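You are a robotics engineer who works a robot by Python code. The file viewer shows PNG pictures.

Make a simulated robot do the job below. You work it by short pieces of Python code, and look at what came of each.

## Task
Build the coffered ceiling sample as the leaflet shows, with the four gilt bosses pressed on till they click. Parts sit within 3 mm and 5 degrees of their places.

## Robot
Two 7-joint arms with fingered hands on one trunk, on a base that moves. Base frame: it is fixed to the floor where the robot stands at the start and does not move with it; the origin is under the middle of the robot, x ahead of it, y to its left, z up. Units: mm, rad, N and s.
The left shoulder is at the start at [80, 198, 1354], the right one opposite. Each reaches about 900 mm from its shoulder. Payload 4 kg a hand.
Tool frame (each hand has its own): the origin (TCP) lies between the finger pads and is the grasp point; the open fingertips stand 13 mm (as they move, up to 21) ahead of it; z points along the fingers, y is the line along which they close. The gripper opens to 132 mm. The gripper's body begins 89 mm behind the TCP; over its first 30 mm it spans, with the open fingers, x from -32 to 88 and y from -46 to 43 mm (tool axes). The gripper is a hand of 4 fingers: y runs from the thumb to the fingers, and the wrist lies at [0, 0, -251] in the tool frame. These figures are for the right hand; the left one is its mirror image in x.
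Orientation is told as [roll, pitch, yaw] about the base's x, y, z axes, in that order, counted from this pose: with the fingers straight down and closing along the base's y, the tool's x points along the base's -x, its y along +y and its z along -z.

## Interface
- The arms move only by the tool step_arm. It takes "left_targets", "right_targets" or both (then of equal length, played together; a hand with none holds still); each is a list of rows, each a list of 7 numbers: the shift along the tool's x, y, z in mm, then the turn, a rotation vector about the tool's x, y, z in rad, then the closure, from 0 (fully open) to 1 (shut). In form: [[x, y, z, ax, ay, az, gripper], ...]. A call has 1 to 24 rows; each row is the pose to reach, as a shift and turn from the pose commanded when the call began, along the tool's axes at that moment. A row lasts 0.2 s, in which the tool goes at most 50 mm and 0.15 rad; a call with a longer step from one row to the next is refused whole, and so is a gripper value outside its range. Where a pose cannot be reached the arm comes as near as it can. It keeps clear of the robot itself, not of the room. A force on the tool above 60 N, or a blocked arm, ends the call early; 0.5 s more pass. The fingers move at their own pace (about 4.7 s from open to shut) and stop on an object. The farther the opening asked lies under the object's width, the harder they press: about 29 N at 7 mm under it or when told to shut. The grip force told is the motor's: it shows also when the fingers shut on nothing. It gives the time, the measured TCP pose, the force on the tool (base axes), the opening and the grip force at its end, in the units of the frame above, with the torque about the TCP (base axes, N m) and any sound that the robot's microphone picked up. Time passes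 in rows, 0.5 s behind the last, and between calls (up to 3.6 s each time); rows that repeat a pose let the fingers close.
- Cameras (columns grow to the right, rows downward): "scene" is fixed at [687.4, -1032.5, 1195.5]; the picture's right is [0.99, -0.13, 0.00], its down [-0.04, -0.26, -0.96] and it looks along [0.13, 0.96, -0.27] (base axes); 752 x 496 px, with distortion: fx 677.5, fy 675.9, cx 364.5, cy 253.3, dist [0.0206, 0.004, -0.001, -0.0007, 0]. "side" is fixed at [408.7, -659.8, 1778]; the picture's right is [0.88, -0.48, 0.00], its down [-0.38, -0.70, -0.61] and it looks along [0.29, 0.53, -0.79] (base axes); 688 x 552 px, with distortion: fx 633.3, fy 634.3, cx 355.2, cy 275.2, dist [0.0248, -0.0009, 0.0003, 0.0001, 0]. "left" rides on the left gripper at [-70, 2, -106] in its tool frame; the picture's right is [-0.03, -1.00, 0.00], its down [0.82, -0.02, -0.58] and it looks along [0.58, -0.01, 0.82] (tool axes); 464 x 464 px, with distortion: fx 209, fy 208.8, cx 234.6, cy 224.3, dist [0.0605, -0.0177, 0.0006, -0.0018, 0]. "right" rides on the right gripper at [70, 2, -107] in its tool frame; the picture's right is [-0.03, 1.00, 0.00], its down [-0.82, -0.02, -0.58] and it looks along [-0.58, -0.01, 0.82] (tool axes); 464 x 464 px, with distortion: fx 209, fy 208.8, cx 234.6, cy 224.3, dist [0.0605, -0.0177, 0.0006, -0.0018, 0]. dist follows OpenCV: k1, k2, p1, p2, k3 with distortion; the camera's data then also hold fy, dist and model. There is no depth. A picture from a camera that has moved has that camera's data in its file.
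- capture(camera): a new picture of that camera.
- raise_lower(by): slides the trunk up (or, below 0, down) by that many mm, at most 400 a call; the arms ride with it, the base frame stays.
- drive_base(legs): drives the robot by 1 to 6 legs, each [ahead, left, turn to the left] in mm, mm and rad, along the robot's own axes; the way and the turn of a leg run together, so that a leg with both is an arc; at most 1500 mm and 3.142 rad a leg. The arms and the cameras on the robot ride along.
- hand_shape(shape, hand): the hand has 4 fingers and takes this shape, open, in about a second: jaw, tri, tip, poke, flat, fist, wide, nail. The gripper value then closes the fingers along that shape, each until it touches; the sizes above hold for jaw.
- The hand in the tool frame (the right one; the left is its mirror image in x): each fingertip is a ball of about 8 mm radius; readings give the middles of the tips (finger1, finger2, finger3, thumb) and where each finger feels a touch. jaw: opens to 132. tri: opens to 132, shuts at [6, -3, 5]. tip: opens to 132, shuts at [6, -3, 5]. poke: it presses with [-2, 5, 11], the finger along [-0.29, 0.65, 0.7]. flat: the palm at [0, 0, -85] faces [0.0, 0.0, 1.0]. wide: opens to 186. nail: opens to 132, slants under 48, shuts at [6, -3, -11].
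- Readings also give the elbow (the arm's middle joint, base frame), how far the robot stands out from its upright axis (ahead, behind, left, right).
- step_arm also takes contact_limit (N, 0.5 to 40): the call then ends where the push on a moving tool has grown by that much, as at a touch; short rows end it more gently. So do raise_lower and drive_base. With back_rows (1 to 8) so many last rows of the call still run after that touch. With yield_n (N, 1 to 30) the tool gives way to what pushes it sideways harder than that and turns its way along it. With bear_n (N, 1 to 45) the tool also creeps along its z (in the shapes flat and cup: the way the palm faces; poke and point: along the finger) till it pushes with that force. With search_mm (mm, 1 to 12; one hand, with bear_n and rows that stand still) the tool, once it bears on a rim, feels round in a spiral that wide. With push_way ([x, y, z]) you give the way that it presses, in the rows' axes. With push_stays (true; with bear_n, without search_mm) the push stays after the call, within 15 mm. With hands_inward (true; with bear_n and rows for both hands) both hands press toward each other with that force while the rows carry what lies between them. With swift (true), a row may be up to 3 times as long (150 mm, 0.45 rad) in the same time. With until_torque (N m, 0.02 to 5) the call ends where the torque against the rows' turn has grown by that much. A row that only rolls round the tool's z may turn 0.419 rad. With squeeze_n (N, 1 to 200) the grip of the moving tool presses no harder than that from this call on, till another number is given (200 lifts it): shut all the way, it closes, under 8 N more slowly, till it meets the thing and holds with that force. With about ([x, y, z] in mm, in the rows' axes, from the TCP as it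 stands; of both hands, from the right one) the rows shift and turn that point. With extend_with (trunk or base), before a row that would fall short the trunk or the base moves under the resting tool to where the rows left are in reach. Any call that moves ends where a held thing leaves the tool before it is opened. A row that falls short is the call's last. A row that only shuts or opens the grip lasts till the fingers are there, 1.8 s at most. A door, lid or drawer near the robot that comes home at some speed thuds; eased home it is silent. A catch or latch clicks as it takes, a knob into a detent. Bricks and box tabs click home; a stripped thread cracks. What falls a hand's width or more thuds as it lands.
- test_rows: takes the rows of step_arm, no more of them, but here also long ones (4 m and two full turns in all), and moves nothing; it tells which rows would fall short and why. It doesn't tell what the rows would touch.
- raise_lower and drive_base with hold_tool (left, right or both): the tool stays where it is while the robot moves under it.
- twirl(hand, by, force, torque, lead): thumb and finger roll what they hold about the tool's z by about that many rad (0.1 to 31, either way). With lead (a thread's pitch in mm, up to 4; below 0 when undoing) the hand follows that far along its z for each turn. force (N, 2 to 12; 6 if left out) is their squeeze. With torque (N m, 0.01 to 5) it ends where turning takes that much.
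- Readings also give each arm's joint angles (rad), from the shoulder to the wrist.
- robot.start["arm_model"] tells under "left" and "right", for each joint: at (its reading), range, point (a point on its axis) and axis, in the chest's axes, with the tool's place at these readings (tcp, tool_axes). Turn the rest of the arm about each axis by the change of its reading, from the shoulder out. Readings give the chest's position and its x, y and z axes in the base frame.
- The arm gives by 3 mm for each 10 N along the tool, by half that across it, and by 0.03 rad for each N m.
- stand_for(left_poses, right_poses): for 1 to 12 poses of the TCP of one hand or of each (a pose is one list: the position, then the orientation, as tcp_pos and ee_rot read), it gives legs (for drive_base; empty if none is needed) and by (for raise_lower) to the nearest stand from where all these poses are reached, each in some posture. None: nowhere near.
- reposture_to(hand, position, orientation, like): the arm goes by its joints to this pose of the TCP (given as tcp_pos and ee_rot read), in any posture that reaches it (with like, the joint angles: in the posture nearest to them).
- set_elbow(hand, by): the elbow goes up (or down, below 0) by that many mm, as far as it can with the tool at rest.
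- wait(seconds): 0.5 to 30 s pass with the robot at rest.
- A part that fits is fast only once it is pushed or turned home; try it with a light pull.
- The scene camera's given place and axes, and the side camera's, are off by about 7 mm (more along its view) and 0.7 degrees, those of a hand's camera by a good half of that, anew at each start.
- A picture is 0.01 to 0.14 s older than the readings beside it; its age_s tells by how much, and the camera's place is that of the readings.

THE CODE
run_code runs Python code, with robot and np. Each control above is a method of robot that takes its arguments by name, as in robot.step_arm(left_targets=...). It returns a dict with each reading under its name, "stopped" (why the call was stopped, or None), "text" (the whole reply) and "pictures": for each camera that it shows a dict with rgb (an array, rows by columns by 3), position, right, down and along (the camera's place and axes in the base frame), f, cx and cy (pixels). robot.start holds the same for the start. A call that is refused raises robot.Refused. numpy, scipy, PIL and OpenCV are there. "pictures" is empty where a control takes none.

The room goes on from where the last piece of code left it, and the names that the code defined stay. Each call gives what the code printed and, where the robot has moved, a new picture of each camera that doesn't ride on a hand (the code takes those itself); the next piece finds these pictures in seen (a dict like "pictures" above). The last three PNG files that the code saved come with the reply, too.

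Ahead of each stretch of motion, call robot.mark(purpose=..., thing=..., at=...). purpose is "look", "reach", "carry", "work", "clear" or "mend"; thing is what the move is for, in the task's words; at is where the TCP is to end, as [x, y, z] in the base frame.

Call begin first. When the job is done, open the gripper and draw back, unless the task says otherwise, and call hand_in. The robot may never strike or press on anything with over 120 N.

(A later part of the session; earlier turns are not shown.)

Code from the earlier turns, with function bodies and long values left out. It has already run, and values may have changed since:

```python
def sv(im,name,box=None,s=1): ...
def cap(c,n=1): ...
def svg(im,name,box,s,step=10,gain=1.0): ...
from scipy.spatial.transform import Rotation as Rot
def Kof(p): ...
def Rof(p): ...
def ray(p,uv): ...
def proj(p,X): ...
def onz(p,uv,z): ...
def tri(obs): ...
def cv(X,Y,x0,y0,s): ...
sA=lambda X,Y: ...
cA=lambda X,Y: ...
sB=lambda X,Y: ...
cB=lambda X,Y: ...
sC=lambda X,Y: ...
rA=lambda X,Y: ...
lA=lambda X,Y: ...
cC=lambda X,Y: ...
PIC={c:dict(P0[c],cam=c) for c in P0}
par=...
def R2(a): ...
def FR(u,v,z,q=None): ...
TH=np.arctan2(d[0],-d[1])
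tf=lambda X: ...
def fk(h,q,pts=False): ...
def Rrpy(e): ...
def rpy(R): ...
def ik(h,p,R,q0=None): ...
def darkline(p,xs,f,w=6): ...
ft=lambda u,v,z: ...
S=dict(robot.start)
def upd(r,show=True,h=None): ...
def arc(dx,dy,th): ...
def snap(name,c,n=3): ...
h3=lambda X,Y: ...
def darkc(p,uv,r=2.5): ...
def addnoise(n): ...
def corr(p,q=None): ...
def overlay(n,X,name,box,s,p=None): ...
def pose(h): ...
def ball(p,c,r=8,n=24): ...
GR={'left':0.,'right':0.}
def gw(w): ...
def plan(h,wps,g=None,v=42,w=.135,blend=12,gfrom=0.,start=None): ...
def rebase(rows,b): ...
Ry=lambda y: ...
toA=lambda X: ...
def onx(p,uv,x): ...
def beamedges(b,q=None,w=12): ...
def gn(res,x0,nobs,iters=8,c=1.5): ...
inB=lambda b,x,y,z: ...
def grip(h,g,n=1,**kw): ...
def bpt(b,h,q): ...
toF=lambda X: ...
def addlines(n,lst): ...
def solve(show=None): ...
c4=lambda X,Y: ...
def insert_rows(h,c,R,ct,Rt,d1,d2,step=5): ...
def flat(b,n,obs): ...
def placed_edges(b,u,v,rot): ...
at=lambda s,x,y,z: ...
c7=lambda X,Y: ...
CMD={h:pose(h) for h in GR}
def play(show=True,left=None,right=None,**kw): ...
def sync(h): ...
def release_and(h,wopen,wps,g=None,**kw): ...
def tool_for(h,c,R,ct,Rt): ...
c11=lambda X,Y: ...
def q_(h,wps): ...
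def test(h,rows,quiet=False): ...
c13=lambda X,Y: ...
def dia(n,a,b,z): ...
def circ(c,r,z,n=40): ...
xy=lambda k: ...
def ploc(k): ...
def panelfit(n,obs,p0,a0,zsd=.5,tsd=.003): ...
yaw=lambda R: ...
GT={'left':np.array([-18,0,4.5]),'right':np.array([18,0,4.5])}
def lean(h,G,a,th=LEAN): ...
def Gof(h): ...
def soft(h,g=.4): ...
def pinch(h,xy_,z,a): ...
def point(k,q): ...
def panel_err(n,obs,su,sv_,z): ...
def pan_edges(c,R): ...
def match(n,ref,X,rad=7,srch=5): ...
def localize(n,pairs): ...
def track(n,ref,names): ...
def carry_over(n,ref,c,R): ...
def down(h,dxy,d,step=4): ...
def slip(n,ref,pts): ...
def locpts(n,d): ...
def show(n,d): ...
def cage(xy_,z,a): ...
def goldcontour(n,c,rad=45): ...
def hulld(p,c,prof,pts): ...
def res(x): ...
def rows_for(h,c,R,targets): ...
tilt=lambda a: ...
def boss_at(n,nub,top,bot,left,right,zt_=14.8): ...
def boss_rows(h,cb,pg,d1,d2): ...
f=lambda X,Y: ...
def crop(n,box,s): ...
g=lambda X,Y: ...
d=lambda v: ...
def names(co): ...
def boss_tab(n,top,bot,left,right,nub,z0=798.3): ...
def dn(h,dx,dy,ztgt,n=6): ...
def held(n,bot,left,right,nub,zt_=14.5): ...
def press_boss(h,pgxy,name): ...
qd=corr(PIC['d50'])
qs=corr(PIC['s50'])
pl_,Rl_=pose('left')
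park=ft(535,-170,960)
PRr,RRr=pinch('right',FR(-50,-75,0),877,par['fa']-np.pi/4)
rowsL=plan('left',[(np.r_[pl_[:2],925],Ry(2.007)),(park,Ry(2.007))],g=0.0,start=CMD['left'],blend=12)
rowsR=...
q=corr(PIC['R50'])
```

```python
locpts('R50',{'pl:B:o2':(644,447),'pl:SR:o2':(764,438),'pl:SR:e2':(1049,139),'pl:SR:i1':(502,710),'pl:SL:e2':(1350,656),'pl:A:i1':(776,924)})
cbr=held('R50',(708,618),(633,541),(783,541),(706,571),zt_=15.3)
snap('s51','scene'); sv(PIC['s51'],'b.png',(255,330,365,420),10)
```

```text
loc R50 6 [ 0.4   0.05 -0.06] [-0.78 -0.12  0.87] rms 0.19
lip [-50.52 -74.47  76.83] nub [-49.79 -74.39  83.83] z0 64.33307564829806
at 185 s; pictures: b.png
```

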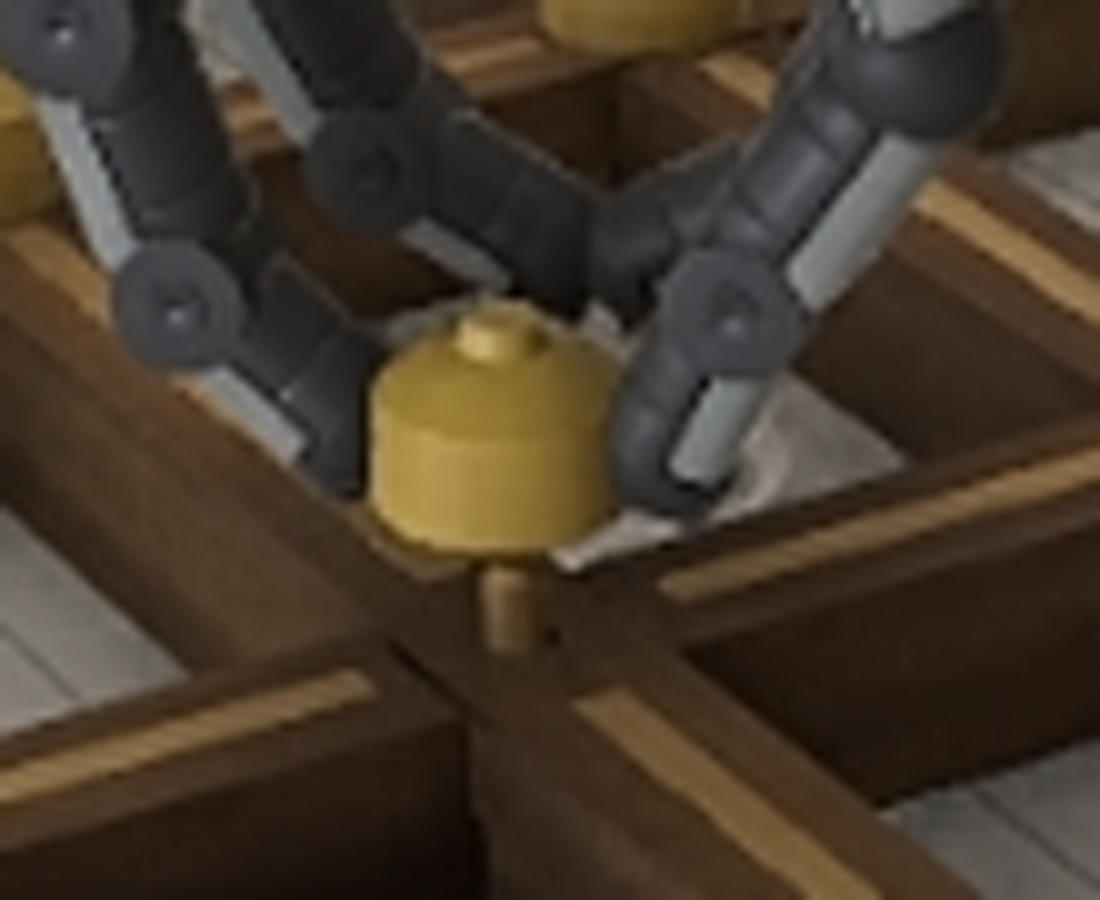

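```python
soft('right',.6)
h0=toF(cbr)[2]-49
r=play(right=boss_rows('right',cbr,FR(-49.75,-75.15,0),h0-10,h0+.1),contact_limit=6)
print(toF(pose('right')[0]),toF(CMD['right'][0]),r.get('heard'))
snap('s52','scene'); sv(PIC['s52'],'a.png',(255,330,365,420),10)
if toF(pose('right')[0])[2]<66.2 and not r.get('heard'):
    r=press_boss('right',FR(-50,-75,0),'third gilt boss, press till it clicks')
    snap('s53','scene'); sv(PIC['s53'],'b.png',(255,330,365,420),10)
```

```text
right pos [713.6, -338.6, 862.0] tf [ 528.13 -587.32] rot [0.003, 0.001, 1.223] F [1.4, 2.1, -0.5] T [0.01, 0.0, 0.04] w 19.2 17.3
t 187.1 stopped None {'right_touch': [[19.5, 13.2, 3.7], None, None, [18.4, -13.7, 3.7]], "right joints allow a turn about the tool's z of": [3.142, -3.142], 'stops so far': 2}
   meas-cmd [-0.43 -0.   -0.25] [ 0.03  1.26 -0.15]
[-36.71 -62.19  64.18] [-36.33 -62.37  64.43] None
right pos [713.0, -339.8, 877.8] tf [ 527.12 -588.2 ] rot [0.003, 0.001, 1.222] F [-0.3, 0.6, 2.9] T [-0.04, 0.05, 0.0] w 11.2 5.1
t 190.4 stopped None {'right_touch': [[17.1, 8.5, 12.7], None, None, [17.5, -5.6, 9.4]], "right joints allow a turn about the tool's z of": [3.316, -3.142], 'stops so far': 2}
   meas-cmd [-0.28 -0.89  0.4 ] [ 0.03  1.26 -1.15]
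[[17.9, 11.3, 3.3], [-17.8, 6.8, 2.8], [-17.9, -7.4, 1.8], [17.9, -9.9, 4.2]] [-37.76 -63.02  79.98]
right pos [712.7, -338.5, 875.6] tf [ 527.34 -586.88] rot [0.003, 0.005, 1.221] F [-2.2, -0.9, 17.4] T [-0.28, 0.18, 0.0] w 13.8 5.3
t 191.9 stopped None {'left_mean force': [0.0, 0.18, 0.1], 'right_mean force': [-3.12, -1.31, 14.88], 'right_touch': [[17.1, 8.7, 11.0], None, None, [18.5, -11.2, 11.5]], "right joints allow a turn about the tool's z of": [3.316, -3.142], 'heard': 'snap', 'stops so far': 2}
   meas-cmd [0. 0. 0.] [0. 0. 0.]
[[17.9, 12.0, 2.0], [-17.8, 6.8, 2.8], [-17.9, -7.4, 1.8], [18.0, -10.6, 3.3]] [-37.48 -61.72  77.78] HEARD snap
at 192 s; pictures: scene, side, a.png, b.png
```

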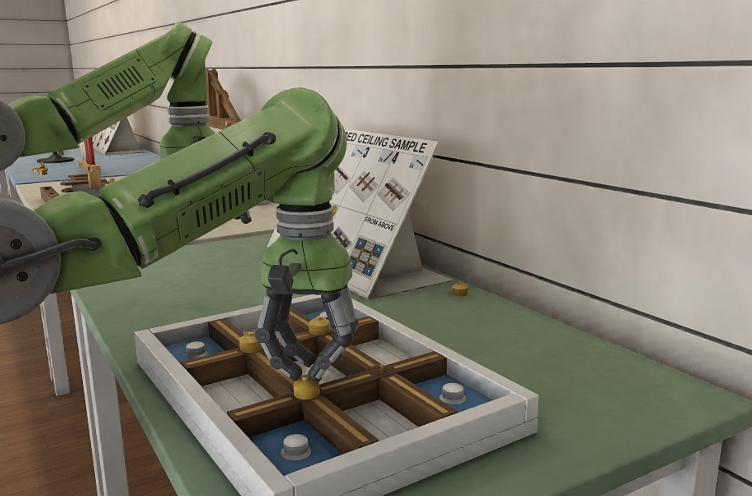

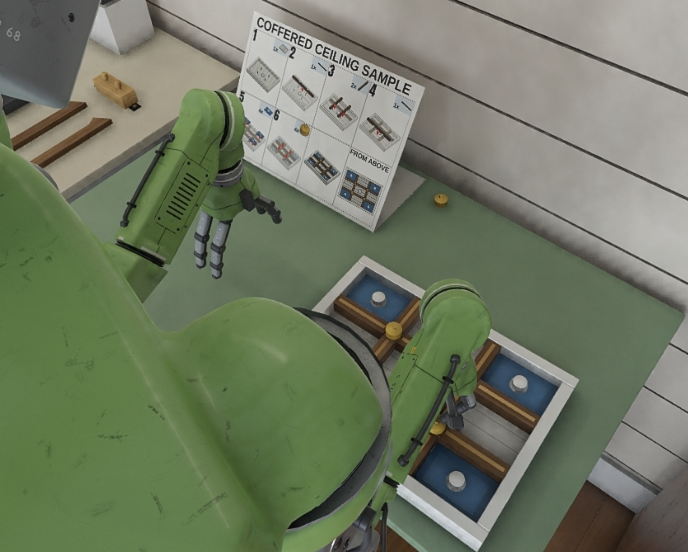

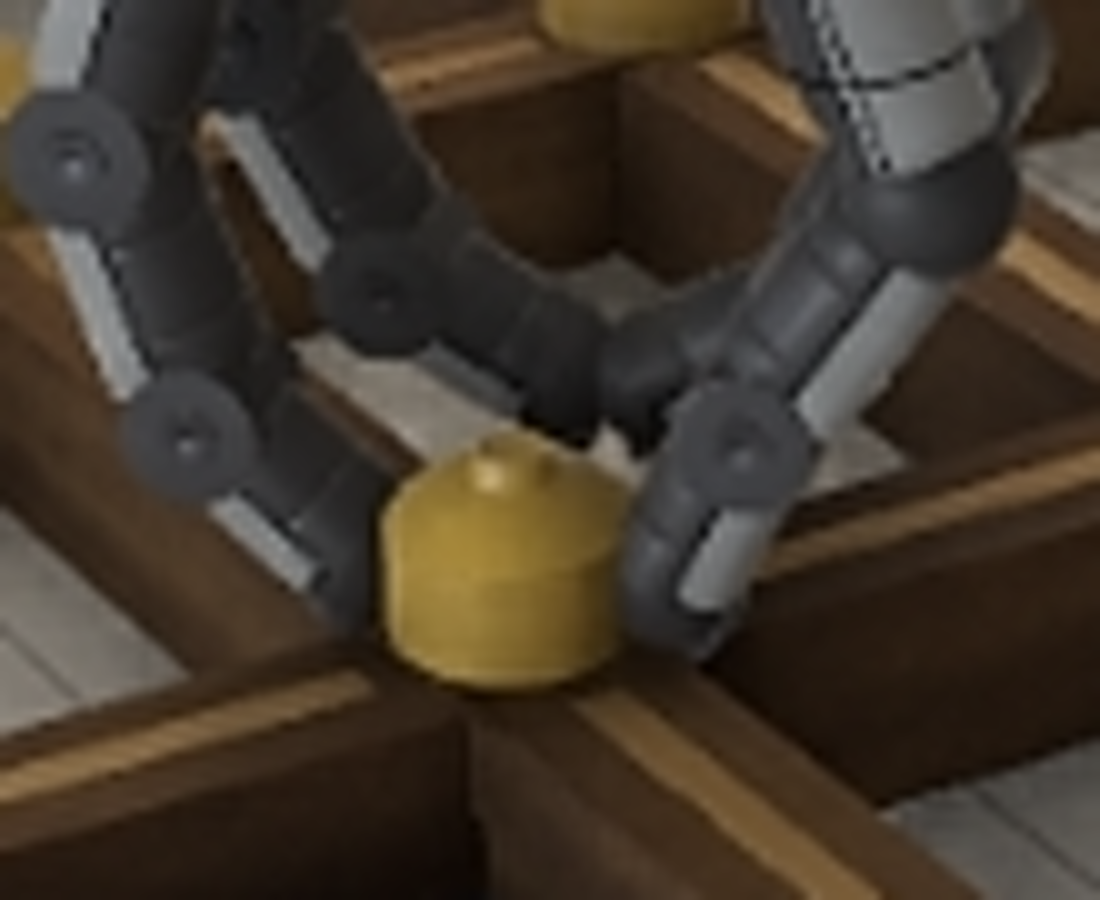

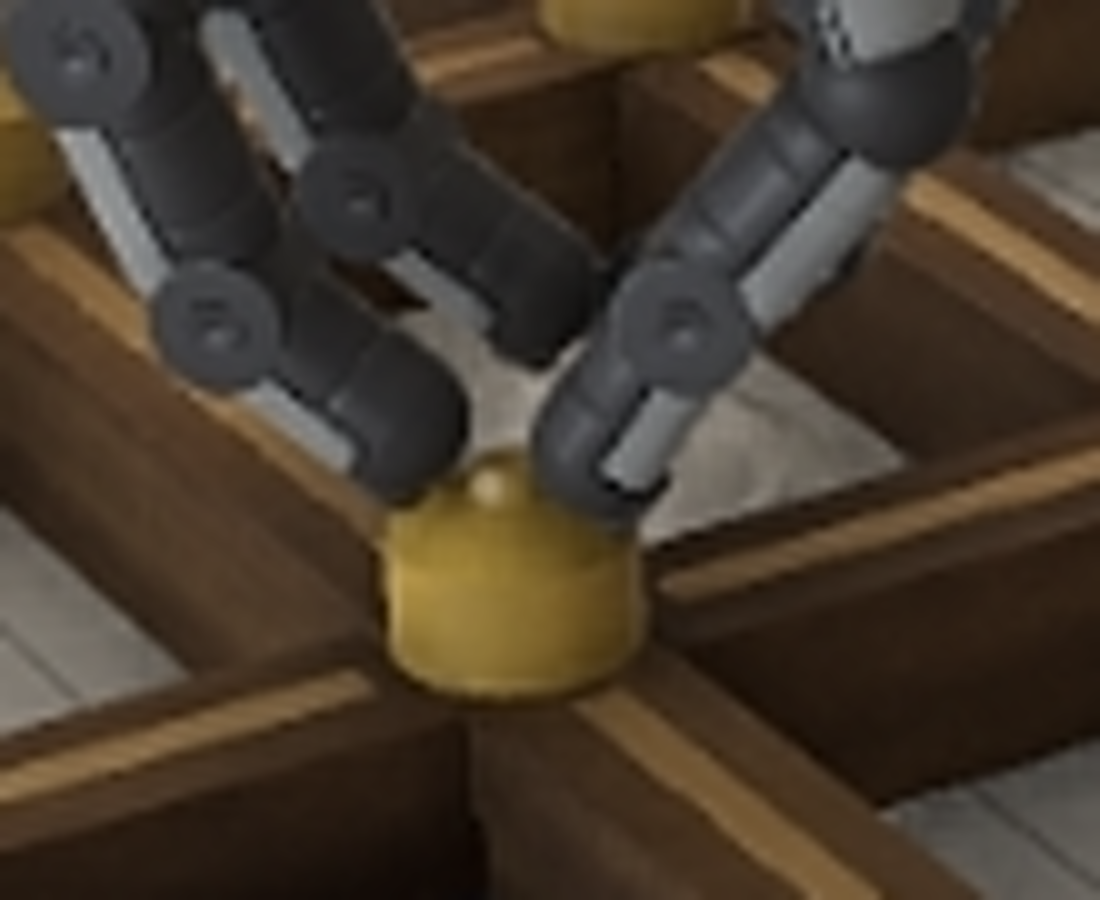

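```python
pr_,Rr_=pose('right'); CMD['right']=(pr_+[0.3,-1.0,-7.8],Ry(1.223))
def lean(phi,th): return Ry(TH+phi)@Rot.from_rotvec([0,-th,0]).as_matrix()
Rt=lean(np.radians(30),np.radians(25)); print(Rt[:,2],Rt[:,0])
b3=np.array([1001.3,79.7]); print(tf(np.r_[b3,0]))
print('edge',tf(onz(qd,(430,176.7),798.3)),tf(onz(qd,(530,230),798.3)),tf(onz(qs,(424.3,265.7),798.3)),tf(onz(qs,(493.6,293.6),798.3)))
import io,contextlib
for th in (20,25,30):
  Rt=lean(np.radians(30),np.radians(th))
  for D in (130,150,170,190):
    G=np.r_[b3,809.5]-Rt@GT['right']-(ft(D,0,0)-ft(0,0,0))
    rows=plan('right',[(np.r_[pr_[:2],925],CMD['right'][1]),(G+(ft(-50,-55,100)-ft(0,0,0)),Rt),(G,Rt)],start=CMD['right'])
    with contextlib.redirect_stdout(io.StringIO()): t_=test('right',rows)
    print(th,D,len(rows),t_[:150].replace('\n',' | '))
snap('L54','left'); sv(PIC['L54'],'a.png',(0,0,464,464),2)
print([(n,np.round(tf(PIC[n]['position'])).tolist(),np.round(np.array(PIC[n]['along']),1).tolist()) for n in PIC if PIC[n]['cam'] in('left','right') and PIC[n]['along'][0]<-.1][:10])
```

```text
[ 0.26  0.34 -0.91] [-0.55 -0.72 -0.42]
[ 954.75 -312.1     0.  ]
edge [1005.03 -250.16  798.3 ] [1006.41 -498.2   798.3 ] [1002.33 -137.74  798.3 ] [1005.07 -346.37  798.3 ]
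20 130 15 right hand would fall short: row 13, 14, 15 (row 13: joint 5 at its end (1 is at the shoulder); short by 12.0 mm and 0.0 rad; the last pose is in reac
20 150 15 right hand would fall short: row 14, 15 (row 14: joint 5 at its end (1 is at the shoulder); short by 16.0 mm and 0.0 rad; the last pose is in reach wi
20 170 14 right hand would fall short: row 14 (row 14: joint 5 at its end (1 is at the shoulder); short by 9.0 mm and 0.0 rad; the last pose is in reach with th
20 190 14 every row is in reach
25 130 15 right hand would fall short: row 14, 15 (row 14: joint 5 at its end (1 is at the shoulder); short by 24.0 mm and 0.0 rad; the last pose is in reach wi
25 150 15 right hand would fall short: row 14, 15 (row 14: joint 5 at its end (1 is at the shoulder); short by 6.0 mm and 0.0 rad; the last pose is in reach wit
25 170 14 every row is in reach
25 190 14 every row is in reach
30 130 15 right hand would fall short: row 13, 14, 15 (row 13: joint 5 at its end (1 is at the shoulder); short by 5.0 mm and 0.0 rad; the last pose is in reach
30 150 15 right hand would fall short: row 14, 15 (row 14: joint 5 at its end (1 is at the shoulder); short by 7.0 mm and 0.0 rad; another posture of the arm re
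30 170 14 every row is in reach
30 190 14 every row is in reach
[('left', [455.0, -33.0, 1120.0], [-0.6, -0.0, -0.8]), ('l1', [759.0, -262.0, 1119.0], [-0.5, -0.2, -0.8]), ('r2', [873.0, -572.0, 980.0], [-0.2, 0.5, -0.8]), ('r3', [872.0, -574.0, 933.0], [-0.2, 0.5, -0.8]), ('r4', [613.0, -591.0, 998.0], [-0.2, 0.5, -0.8]), ('r5', [615.0, -590.0, 950.0], [-0.2, 0.5, -0.8]), ('r6', [921.0, -678.0, 950.0], [-0.2, 0.5, -0.8]), ('r9', [950.0, -628.0, 959.0], [-0.2, 0.5, -0.8]), ('r10', [953.0, -626.0, 925.0], [-0.2, 0.5, -0.8]), ('l2', [757.0, -260.0, 1118.0], [-0.5, -0.2, -0.8])]
at 192 s; pictures: scene, side, a.png
```

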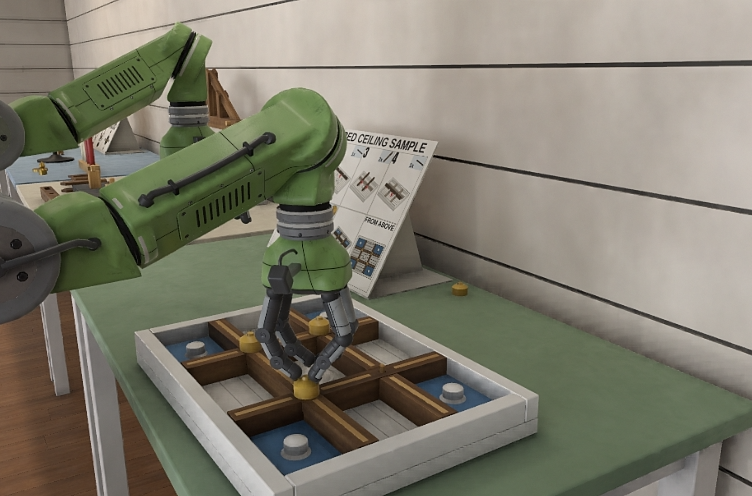

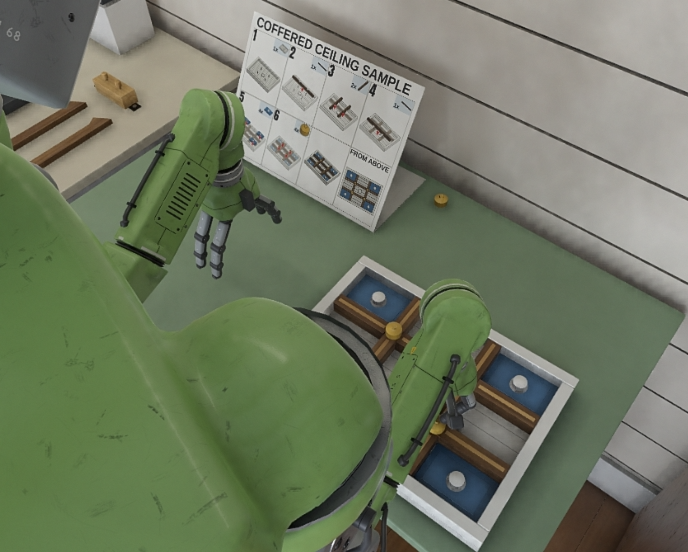

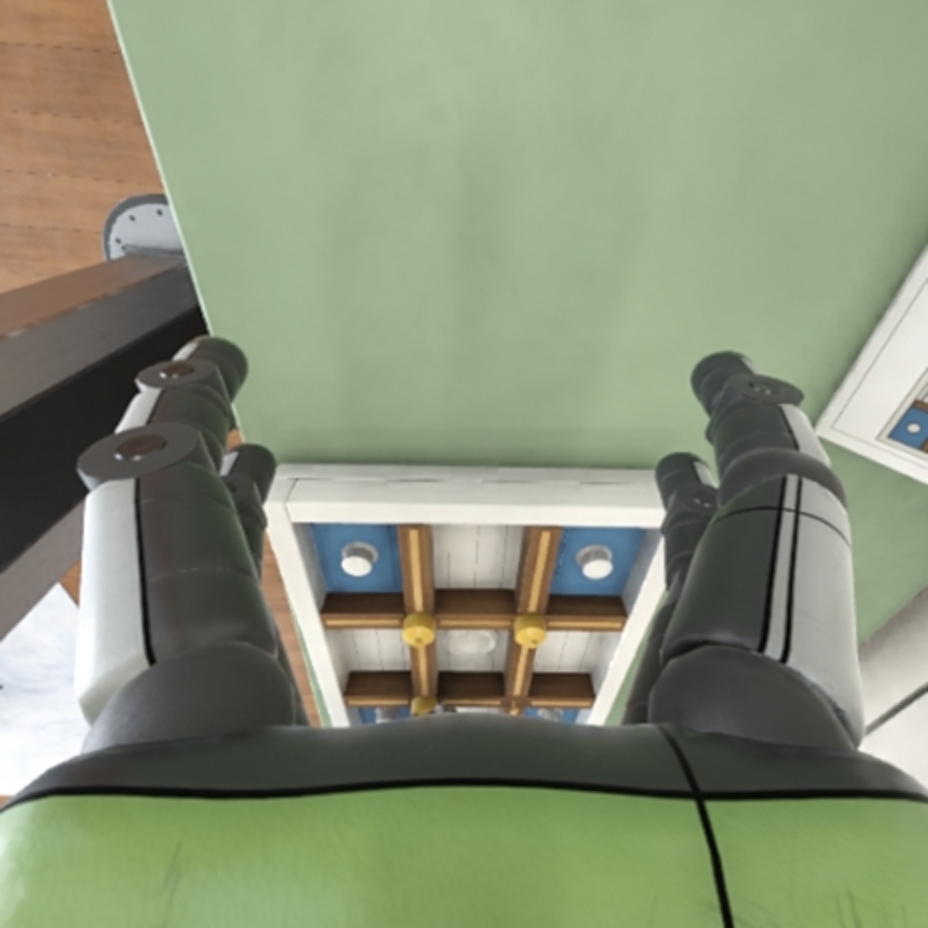

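```python
q=corr(PIC['L54']); c0=tf(q['position']); print(c0)
for uv in [(2,297),(2,418),(2,575),(2,640)]:
    X=tf(onz(q,(uv[0]/2,uv[1]/2),600)); dv=X-c0
    print(uv,[ (v_,round(c0[0]+dv[0]*(v_-c0[1])/dv[1]),round(c0[2]+dv[2]*(v_-c0[1])/dv[1])) for v_ in (-337,-367,-397,-437,-477,-507,-537)])
print(S['robot x, y, heading'],tf(np.r_[S['robot x, y, heading'][:2],0]),tf(S['left_elbow']),tf(S['right_elbow']),S['stands out'])
sv(PIC['left'],'a.png',(0,0,464,464),2); sv(PIC['l1'],'b.png',(0,0,464,464),2)
```

```text
[ 529.55  -98.1  1068.59]
(2, 297) [(-337, -141, 406), (-367, -225, 323), (-397, -309, 240), (-437, -421, 129), (-477, -534, 18), (-507, -618, -65), (-537, -702, -148)]
(2, 418) [(-337, 118, 721), (-367, 66, 678), (-397, 14, 634), (-437, -54, 576), (-477, -123, 518), (-507, -175, 474), (-537, -227, 431)]
(2, 575) [(-337, 259, 892), (-367, 225, 870), (-397, 191, 847), (-437, 146, 818), (-477, 100, 788), (-507, 66, 766), (-537, 32, 744)]
(2, 640) [(-337, 293, 933), (-367, 264, 916), (-397, 234, 899), (-437, 195, 877), (-477, 155, 854), (-507, 125, 837), (-537, 96, 820)]
[291.4, -351.8, 0.393] [ 133.42 -436.89    0.  ] [ 245.75 -227.72 1117.6 ] [ 231.79 -629.87 1055.9 ] [487.0, 275.0, 359.0, 275.0]
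at 192 s; pictures: a.png, b.png
```

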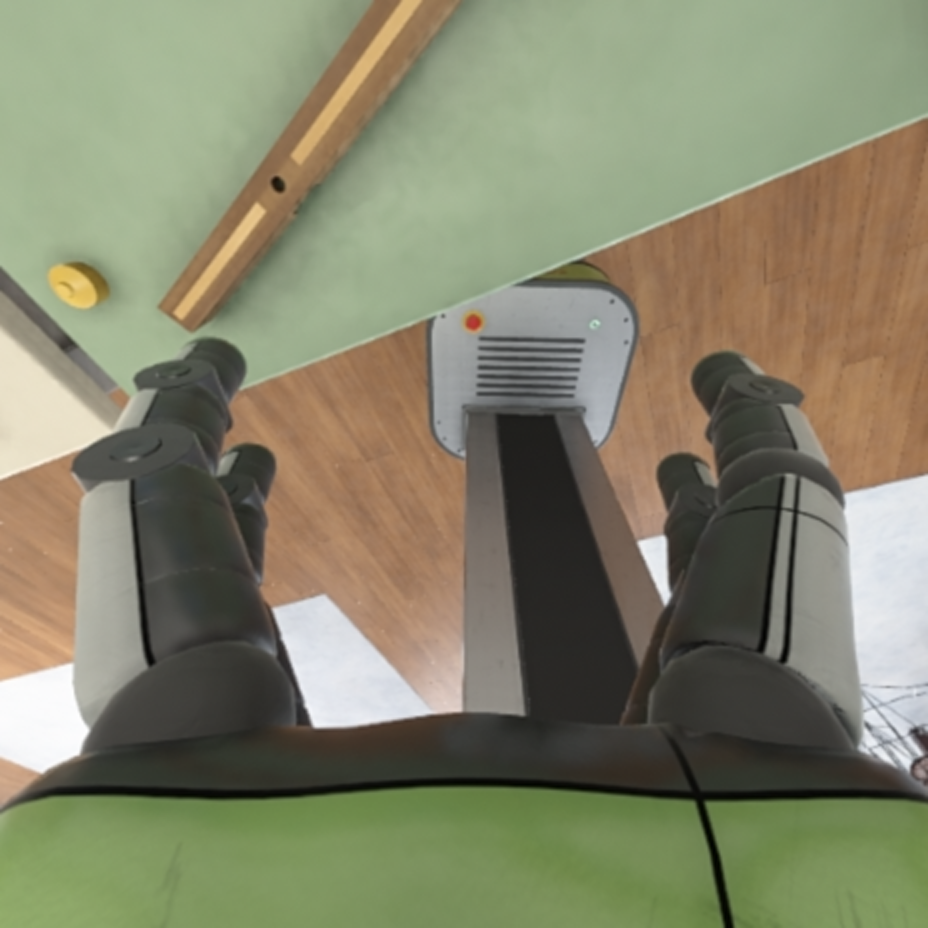

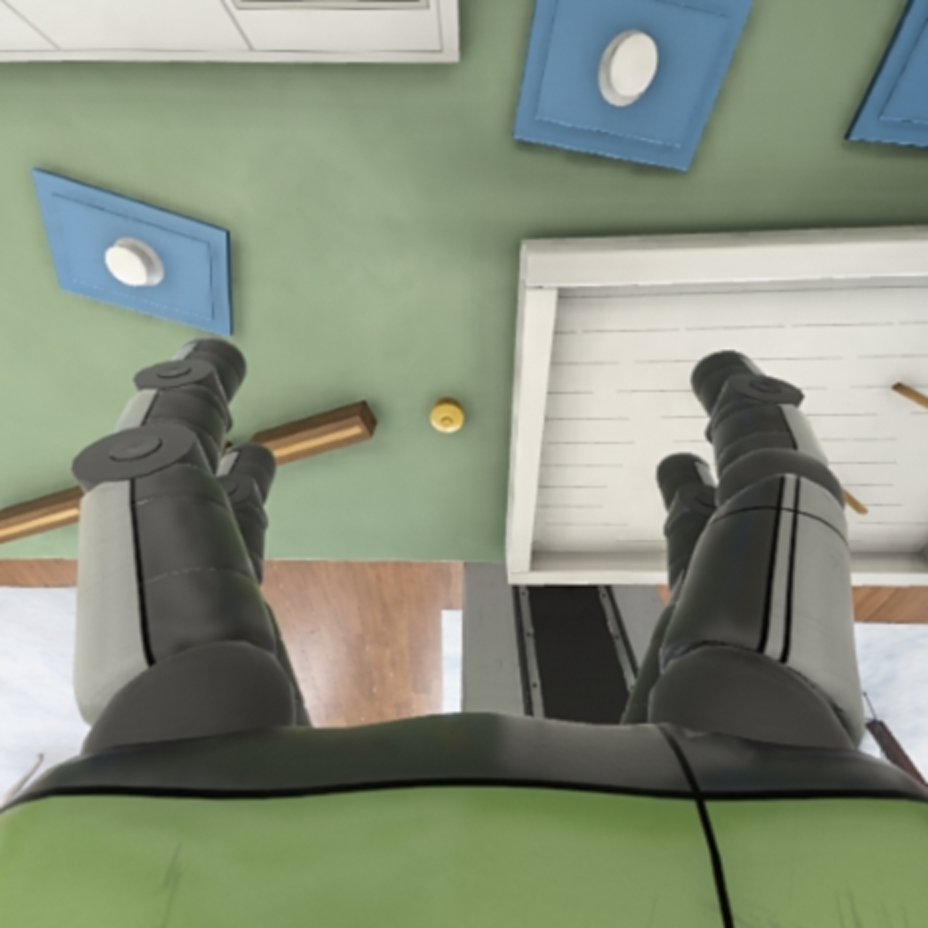

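```python
Rt=lean(np.radians(27),np.radians(25)); D=180
dT=lambda u,v,z: ft(u,v,z)-ft(0,0,0)
G3=np.r_[b3,809.5]-Rt@GT['right']
stg=G3+dT(-D-50,-50,95)
rows=plan('right',[(np.r_[pr_[:2],922],CMD['right'][1]),(stg,Rt)],g=gw(36),start=CMD['right'],blend=10)
for x in rows:
    RR=CMD['right'][1]@Rot.from_rotvec(x[3:6]).as_matrix(); print(toF(CMD['right'][0]+CMD['right'][1]@np.array(x[:3])+RR@[18,0,15.5]))
assert 'every row' in test('right',rows)
robot.mark(purpose='reach',thing='fourth gilt boss',at=[float(x) for x in G3])
r=play(right=rows)
print(tf(pose('right')[0]),tf(stg))
if not r['stopped']:
    r=upd(robot.drive_base(legs=[[D,0,0]])); print(r['robot x, y, heading'],tf(np.r_[r['robot x, y, heading'][:2],0]))
    sync('left'); sync('right')
snap('R55','right'); sv(PIC['R55'],'a.png',(0,0,464,370),3)
```

```text
[-50.32 -75.17  70.66]
[-48.48 -72.72 102.57]
[-21.12 -44.14 106.92]
[  7.62 -14.29 105.23]
[ 36.45  15.58 103.6 ]
[ 65.37  45.45 102.02]
[ 94.38  75.33 100.5 ]
[123.48 105.2   99.04]
[148.48 130.8   97.85]
[165.18 147.86  97.09]
[173.54 156.38  96.71]
11 every row is in reach
right pos [815.6, -42.2, 916.4] tf [ 736.43 -353.08] rot [-0.006, -0.43, 0.871] F [0.2, 0.4, 0.4] T [0.0, -0.02, -0.02] w 37.2 0.2
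t 194.6 stopped None {"right joints allow a turn about the tool's z of": [1.92, -4.014], 'stops so far': 2}
   meas-cmd [-2.03  1.84  0.21] [-8.35 -0.07  1.87]
[ 736.43 -353.08  916.4 ] [ 737.59 -355.56  916.19]
left pos [725.9, 117.9, 960.6] tf [ 715.31 -170.78] rot [-0.002, 0.001, 2.008] F [1.0, 1.0, 0.7] T [0.0, 0.0, 0.02] w 131.4 0.1
right pos [983.6, 25.5, 916.9] tf [ 917.54 -355.3 ] rot [-0.002, -0.433, 0.867] F [0.7, 0.1, -0.9] T [0.03, 0.04, 0.0] w 37.2 0.1
t 196.8 stopped None {'stops so far': 2}
[453.4, -277.0, 0.395] [ 311.73 -430.26    0.  ]
at 197 s; pictures: scene, side, a.png
```

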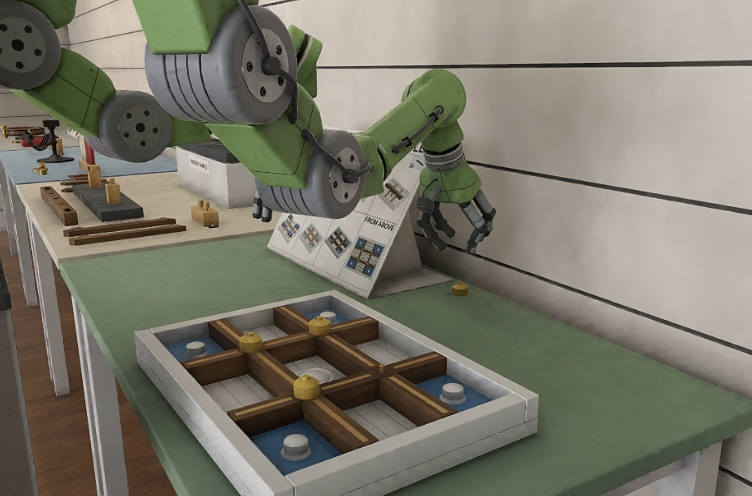

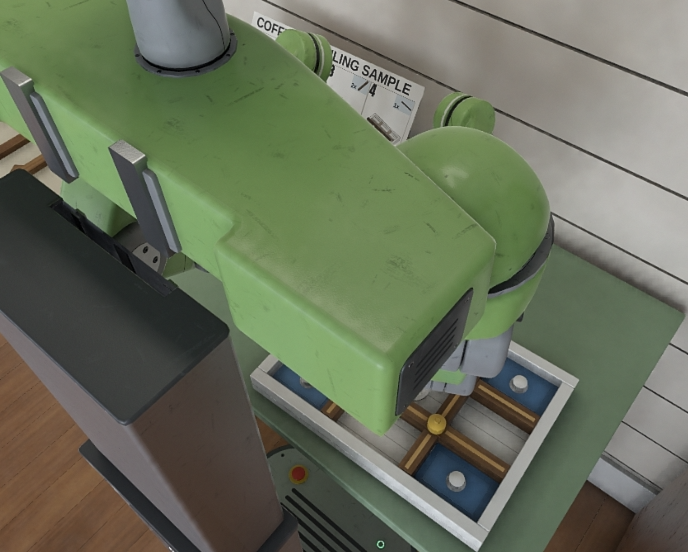

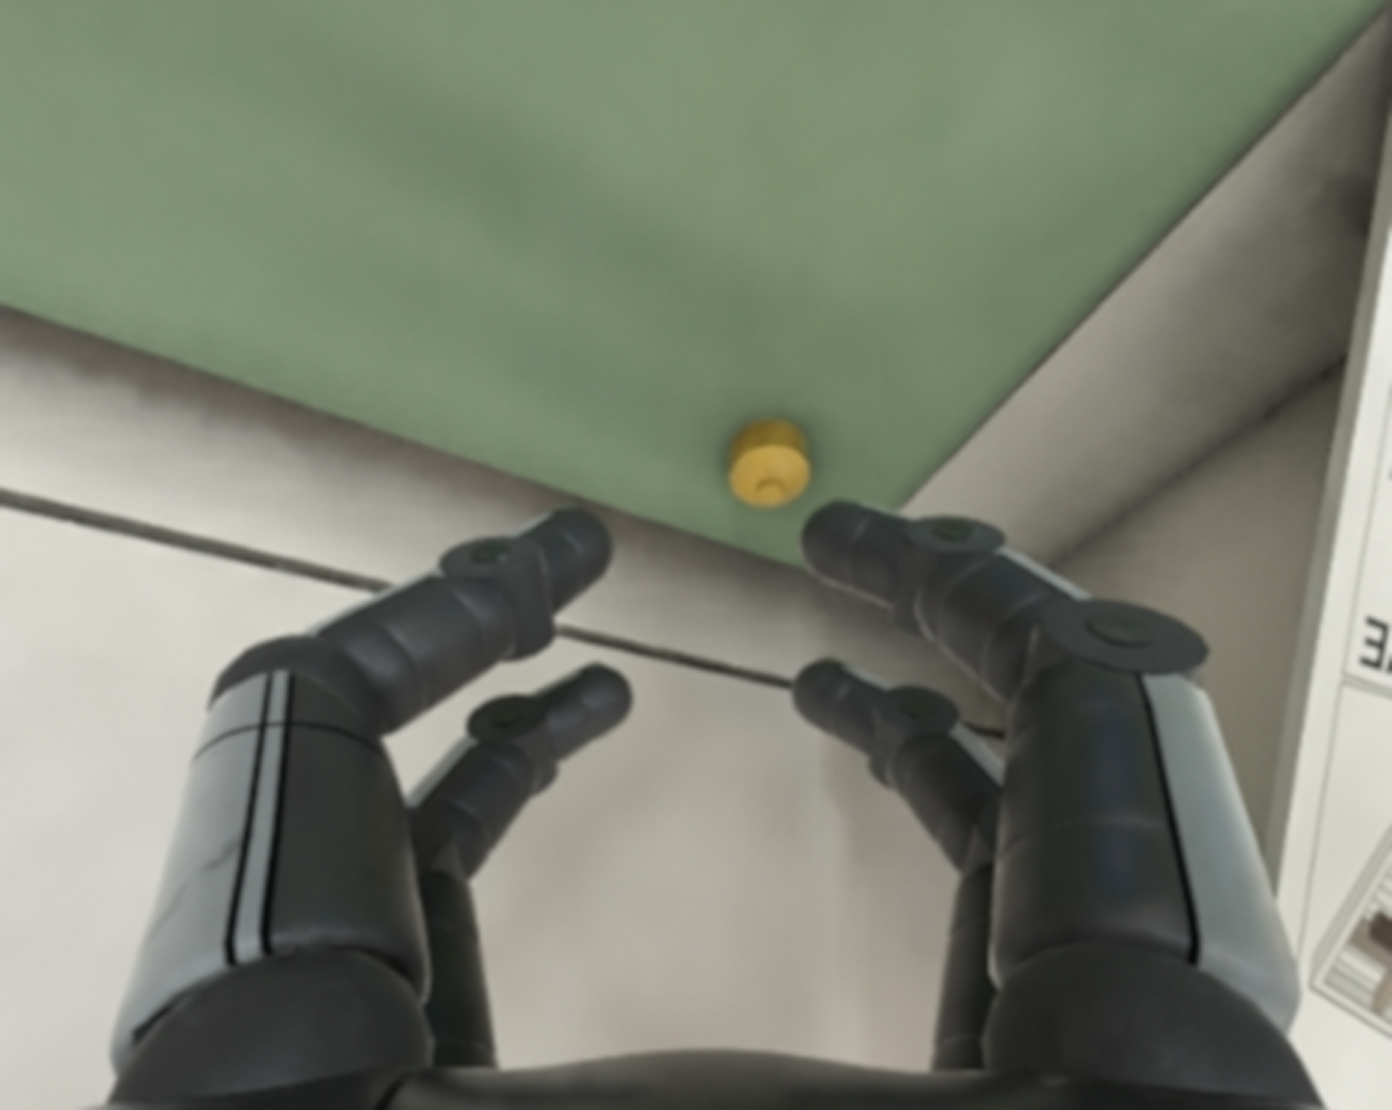

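```python
cb3=boss_tab('R55',(770,443),(769,508),(727,473),(812,473),(770,495))
q=corr(PIC['R55'])
print('foot',tf(onz(q,h3(905,505),798.3)),tf(onz(q,h3(1380,10),798.3)),'edge',tf(onz(q,h3(0,303),798.3)),tf(onz(q,h3(800,566),798.3)))
def onu(q,uv,u):
    c0=tf(q['position']); dv=tf(onz(q,uv,700))-c0; return c0+dv*(u-c0[0])/dv[0]
for u_ in (1010,1020,1030,1040):
    print(u_,onu(q,h3(200,540),u_)[2],onu(q,h3(700,662),u_)[2],onu(qs,(330+1000/7,150+725/7),u_)[2],onu(qd,(340+800/6,60+670/6),u_)[2])
G3=np.r_[(cb3[:2]*2+b3)/3,809.5]-Rt@GT['right']
hov=G3+dT(-7,-4,26)
rows=plan('right',[(hov,Rt)],start=CMD['right'],v=30); test('right',rows)
test('right',plan('right',[(G3,Rt)],start=CMD['right'],v=30));
print(S['right_joint angles'])
```

```text
R55 centre [1002.45   81.75  810.8 ] tool [ -5.48  22.27 119.37] nub [ -9.89  22.16 113.7 ] D 30.371822913142523 30.542933009310275
foot [ 955.88 -246.22  798.3 ] [ 803.7 -252.4  798.3] edge [1006.03 -535.08  798.3 ] [1006.23 -264.05  798.3 ]
1010 859.0006143148001 860.405604011827 856.1276398207938 867.7147874018336
1020 852.3160428558588 853.795154607526 851.7908110463313 857.4857815104904
1030 845.6314713969174 847.1847052032249 847.4539822718689 847.2567756191471
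1040 838.946899937976 840.5742557989238 843.1171534974064 837.0277697278037
6 every row is in reach
7 every row is in reach
[-0.489, 0.346, 0.293, 1.26, 2.59, 1.759, 1.042]
at 197 s; pictures: scene, side
```

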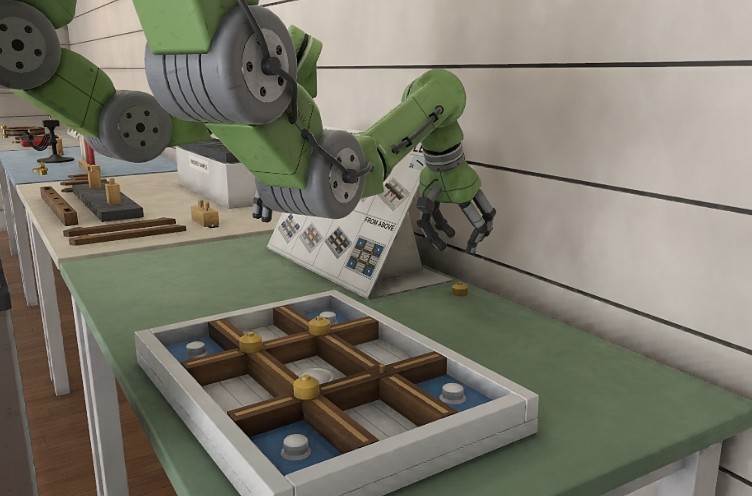

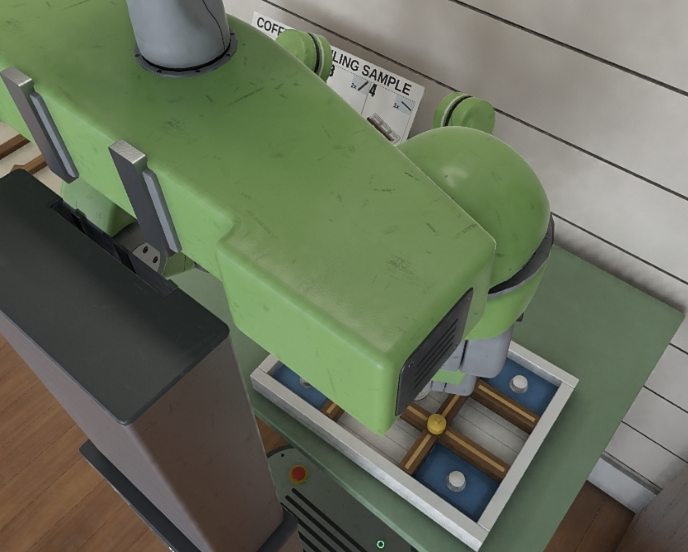

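```python
r=play(right=rows)
snap('R56','right'); snap('s56','scene'); sv(PIC['R56'],'a.png',(0,0,464,370),3); sv(PIC['s56'],'b.png',(390,170,530,320),8)
```

```text
right pos [1007.1, 84.6, 847.0] tf [ 961.99 -309.81] rot [0.001, -0.437, 0.864] F [-0.6, 0.2, 1.2] T [-0.01, 0.01, 0.0] w 37.2 0.0
t 199.1 stopped None {"right joints allow a turn about the tool's z of": [1.745, -4.189], 'stops so far': 2}
   meas-cmd [ 0.25 -1.45 -0.19] [ 1.1   0.26 -2.19]
at 199 s; pictures: scene, side, a.png, b.png
```

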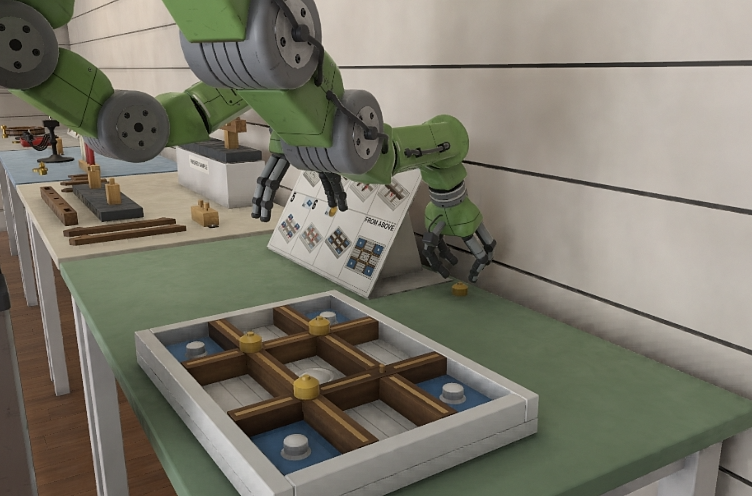

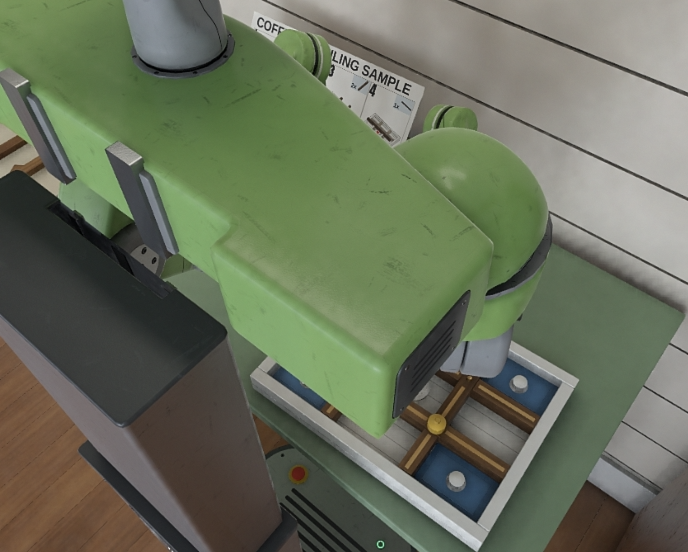

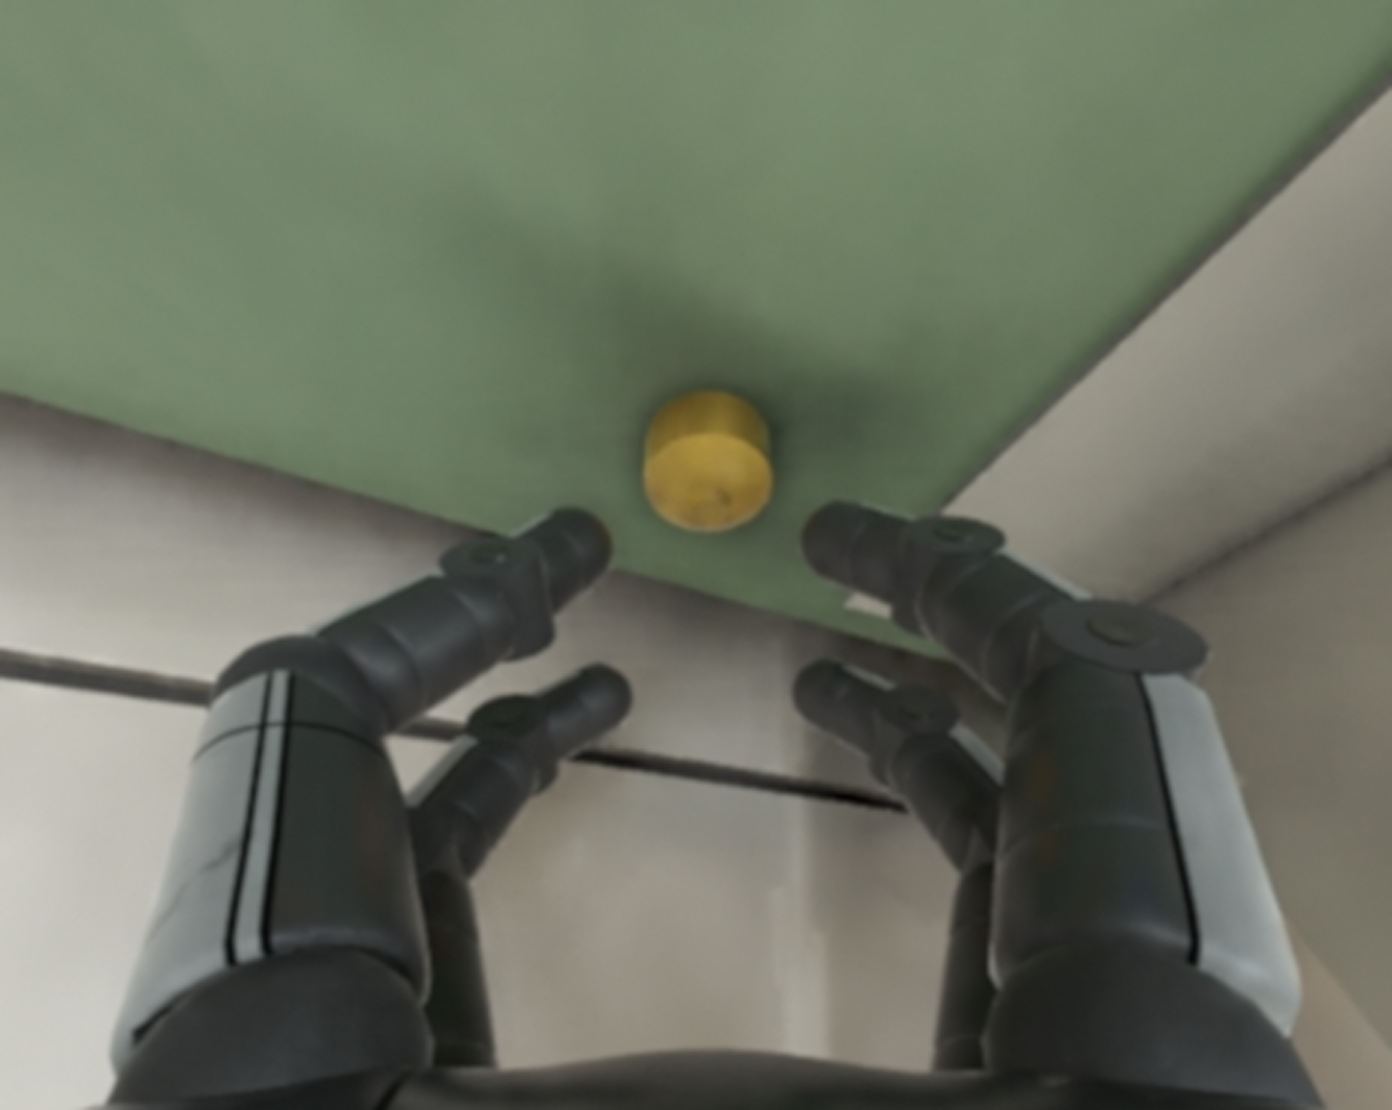

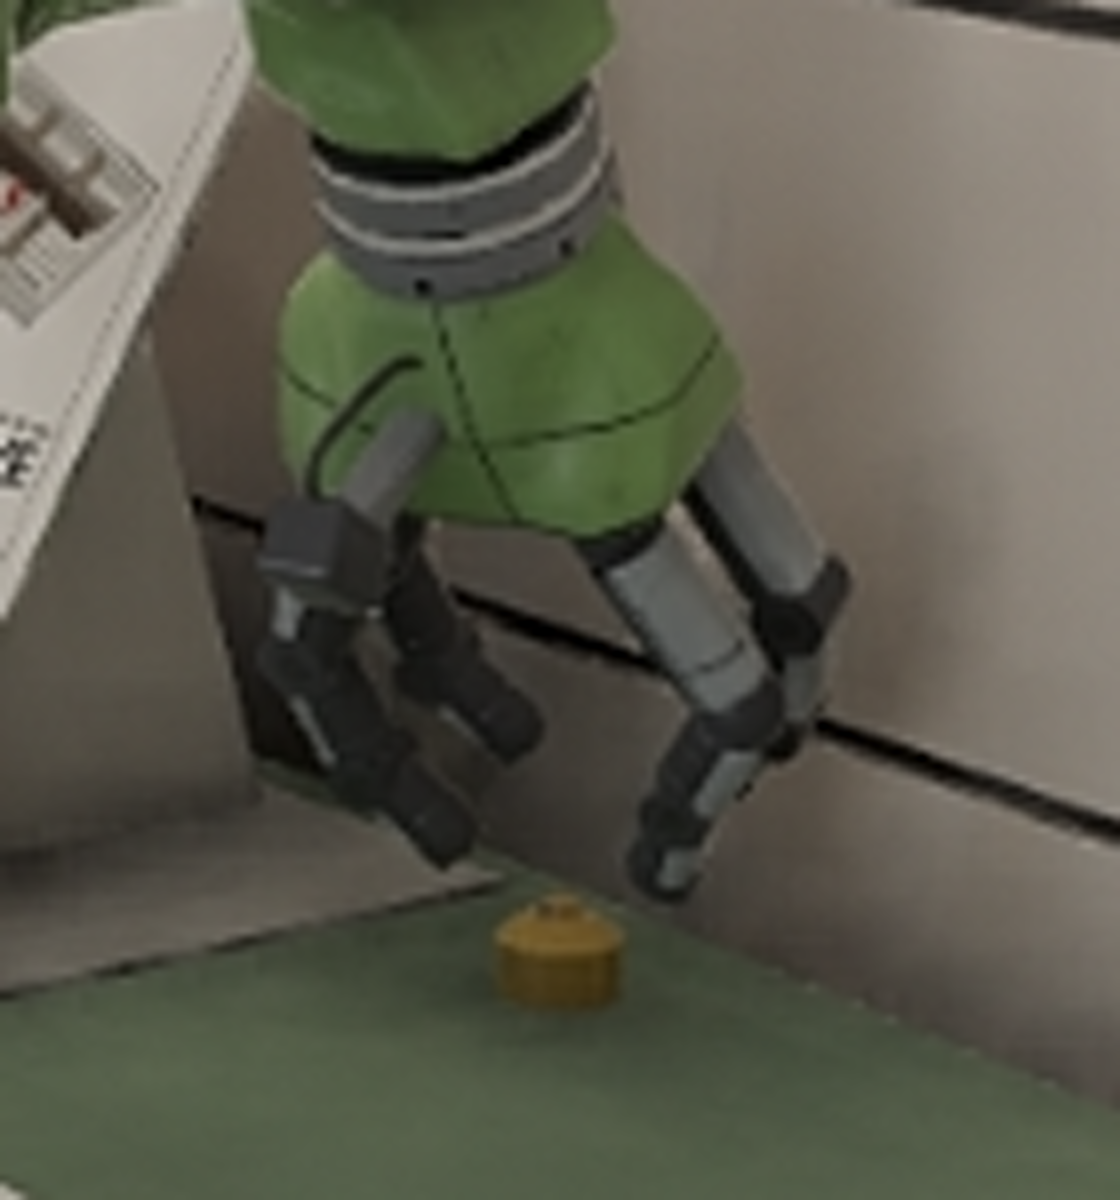

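```python
cb3=boss_tab('R56',(708,432),(708,531),(643,481),(774,481),(708,510),z0=798.7)
q=corr(PIC['R56']); e0=onz(q,h3(708,389),798.7); dv=(e0-q['position'])*[1,1,0]; dv/=np.linalg.norm(dv); cB=e0+14.2*dv; print(cB,cb3)
cc=(cB+cb3)/2
G3=np.r_[cc[:2],809.2]-Rt@np.array([18.2,0,5.3])
soft('right',.6); pp,RR=pose('right'); e_=G3-pp; print(e_)
rows=[[*map(float,RR.T@(e_*[min(1,t*1.3),min(1,t*1.3),t])),0,0,0,GR['right']] for t in np.arange(1,7)/6]
r=play(right=rows,contact_limit=4)
print(pose('right')[0]-G3)
snap('R57','right'); snap('s57','scene'); sv(PIC['R57'],'a.png',(0,0,464,370),3); sv(PIC['s57'],'b.png',(390,190,530,320),8)
```

```text
R56 centre [1002.66   80.8   811.2 ] tool [20.39  0.88 29.99] nub [17.27  0.63 23.72] D 28.84405609256205 28.993539482647968
[1001.86   80.47  798.7 ] [1002.81   80.78  814.7 ]
[  4.46   6.89 -25.3 ]
right pos [1011.9, 93.3, 823.6] tf [ 969.77 -303.63] rot [0.001, -0.437, 0.864] F [0.2, 0.7, 0.8] T [0.02, 0.0, 0.02] w 37.2 0.0
t 200.9 stopped None {'right_touch': [[23.0, 25.8, 14.8], None, None, None], "right joints allow a turn about the tool's z of": [1.571, -4.363], 'stops so far': 2}
   meas-cmd [0.44 1.24 1.83] [ 0.44  0.1  -0.88]
[0.34 1.81 1.9 ]
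at 201 s; pictures: scene, side, a.png, b.png
```

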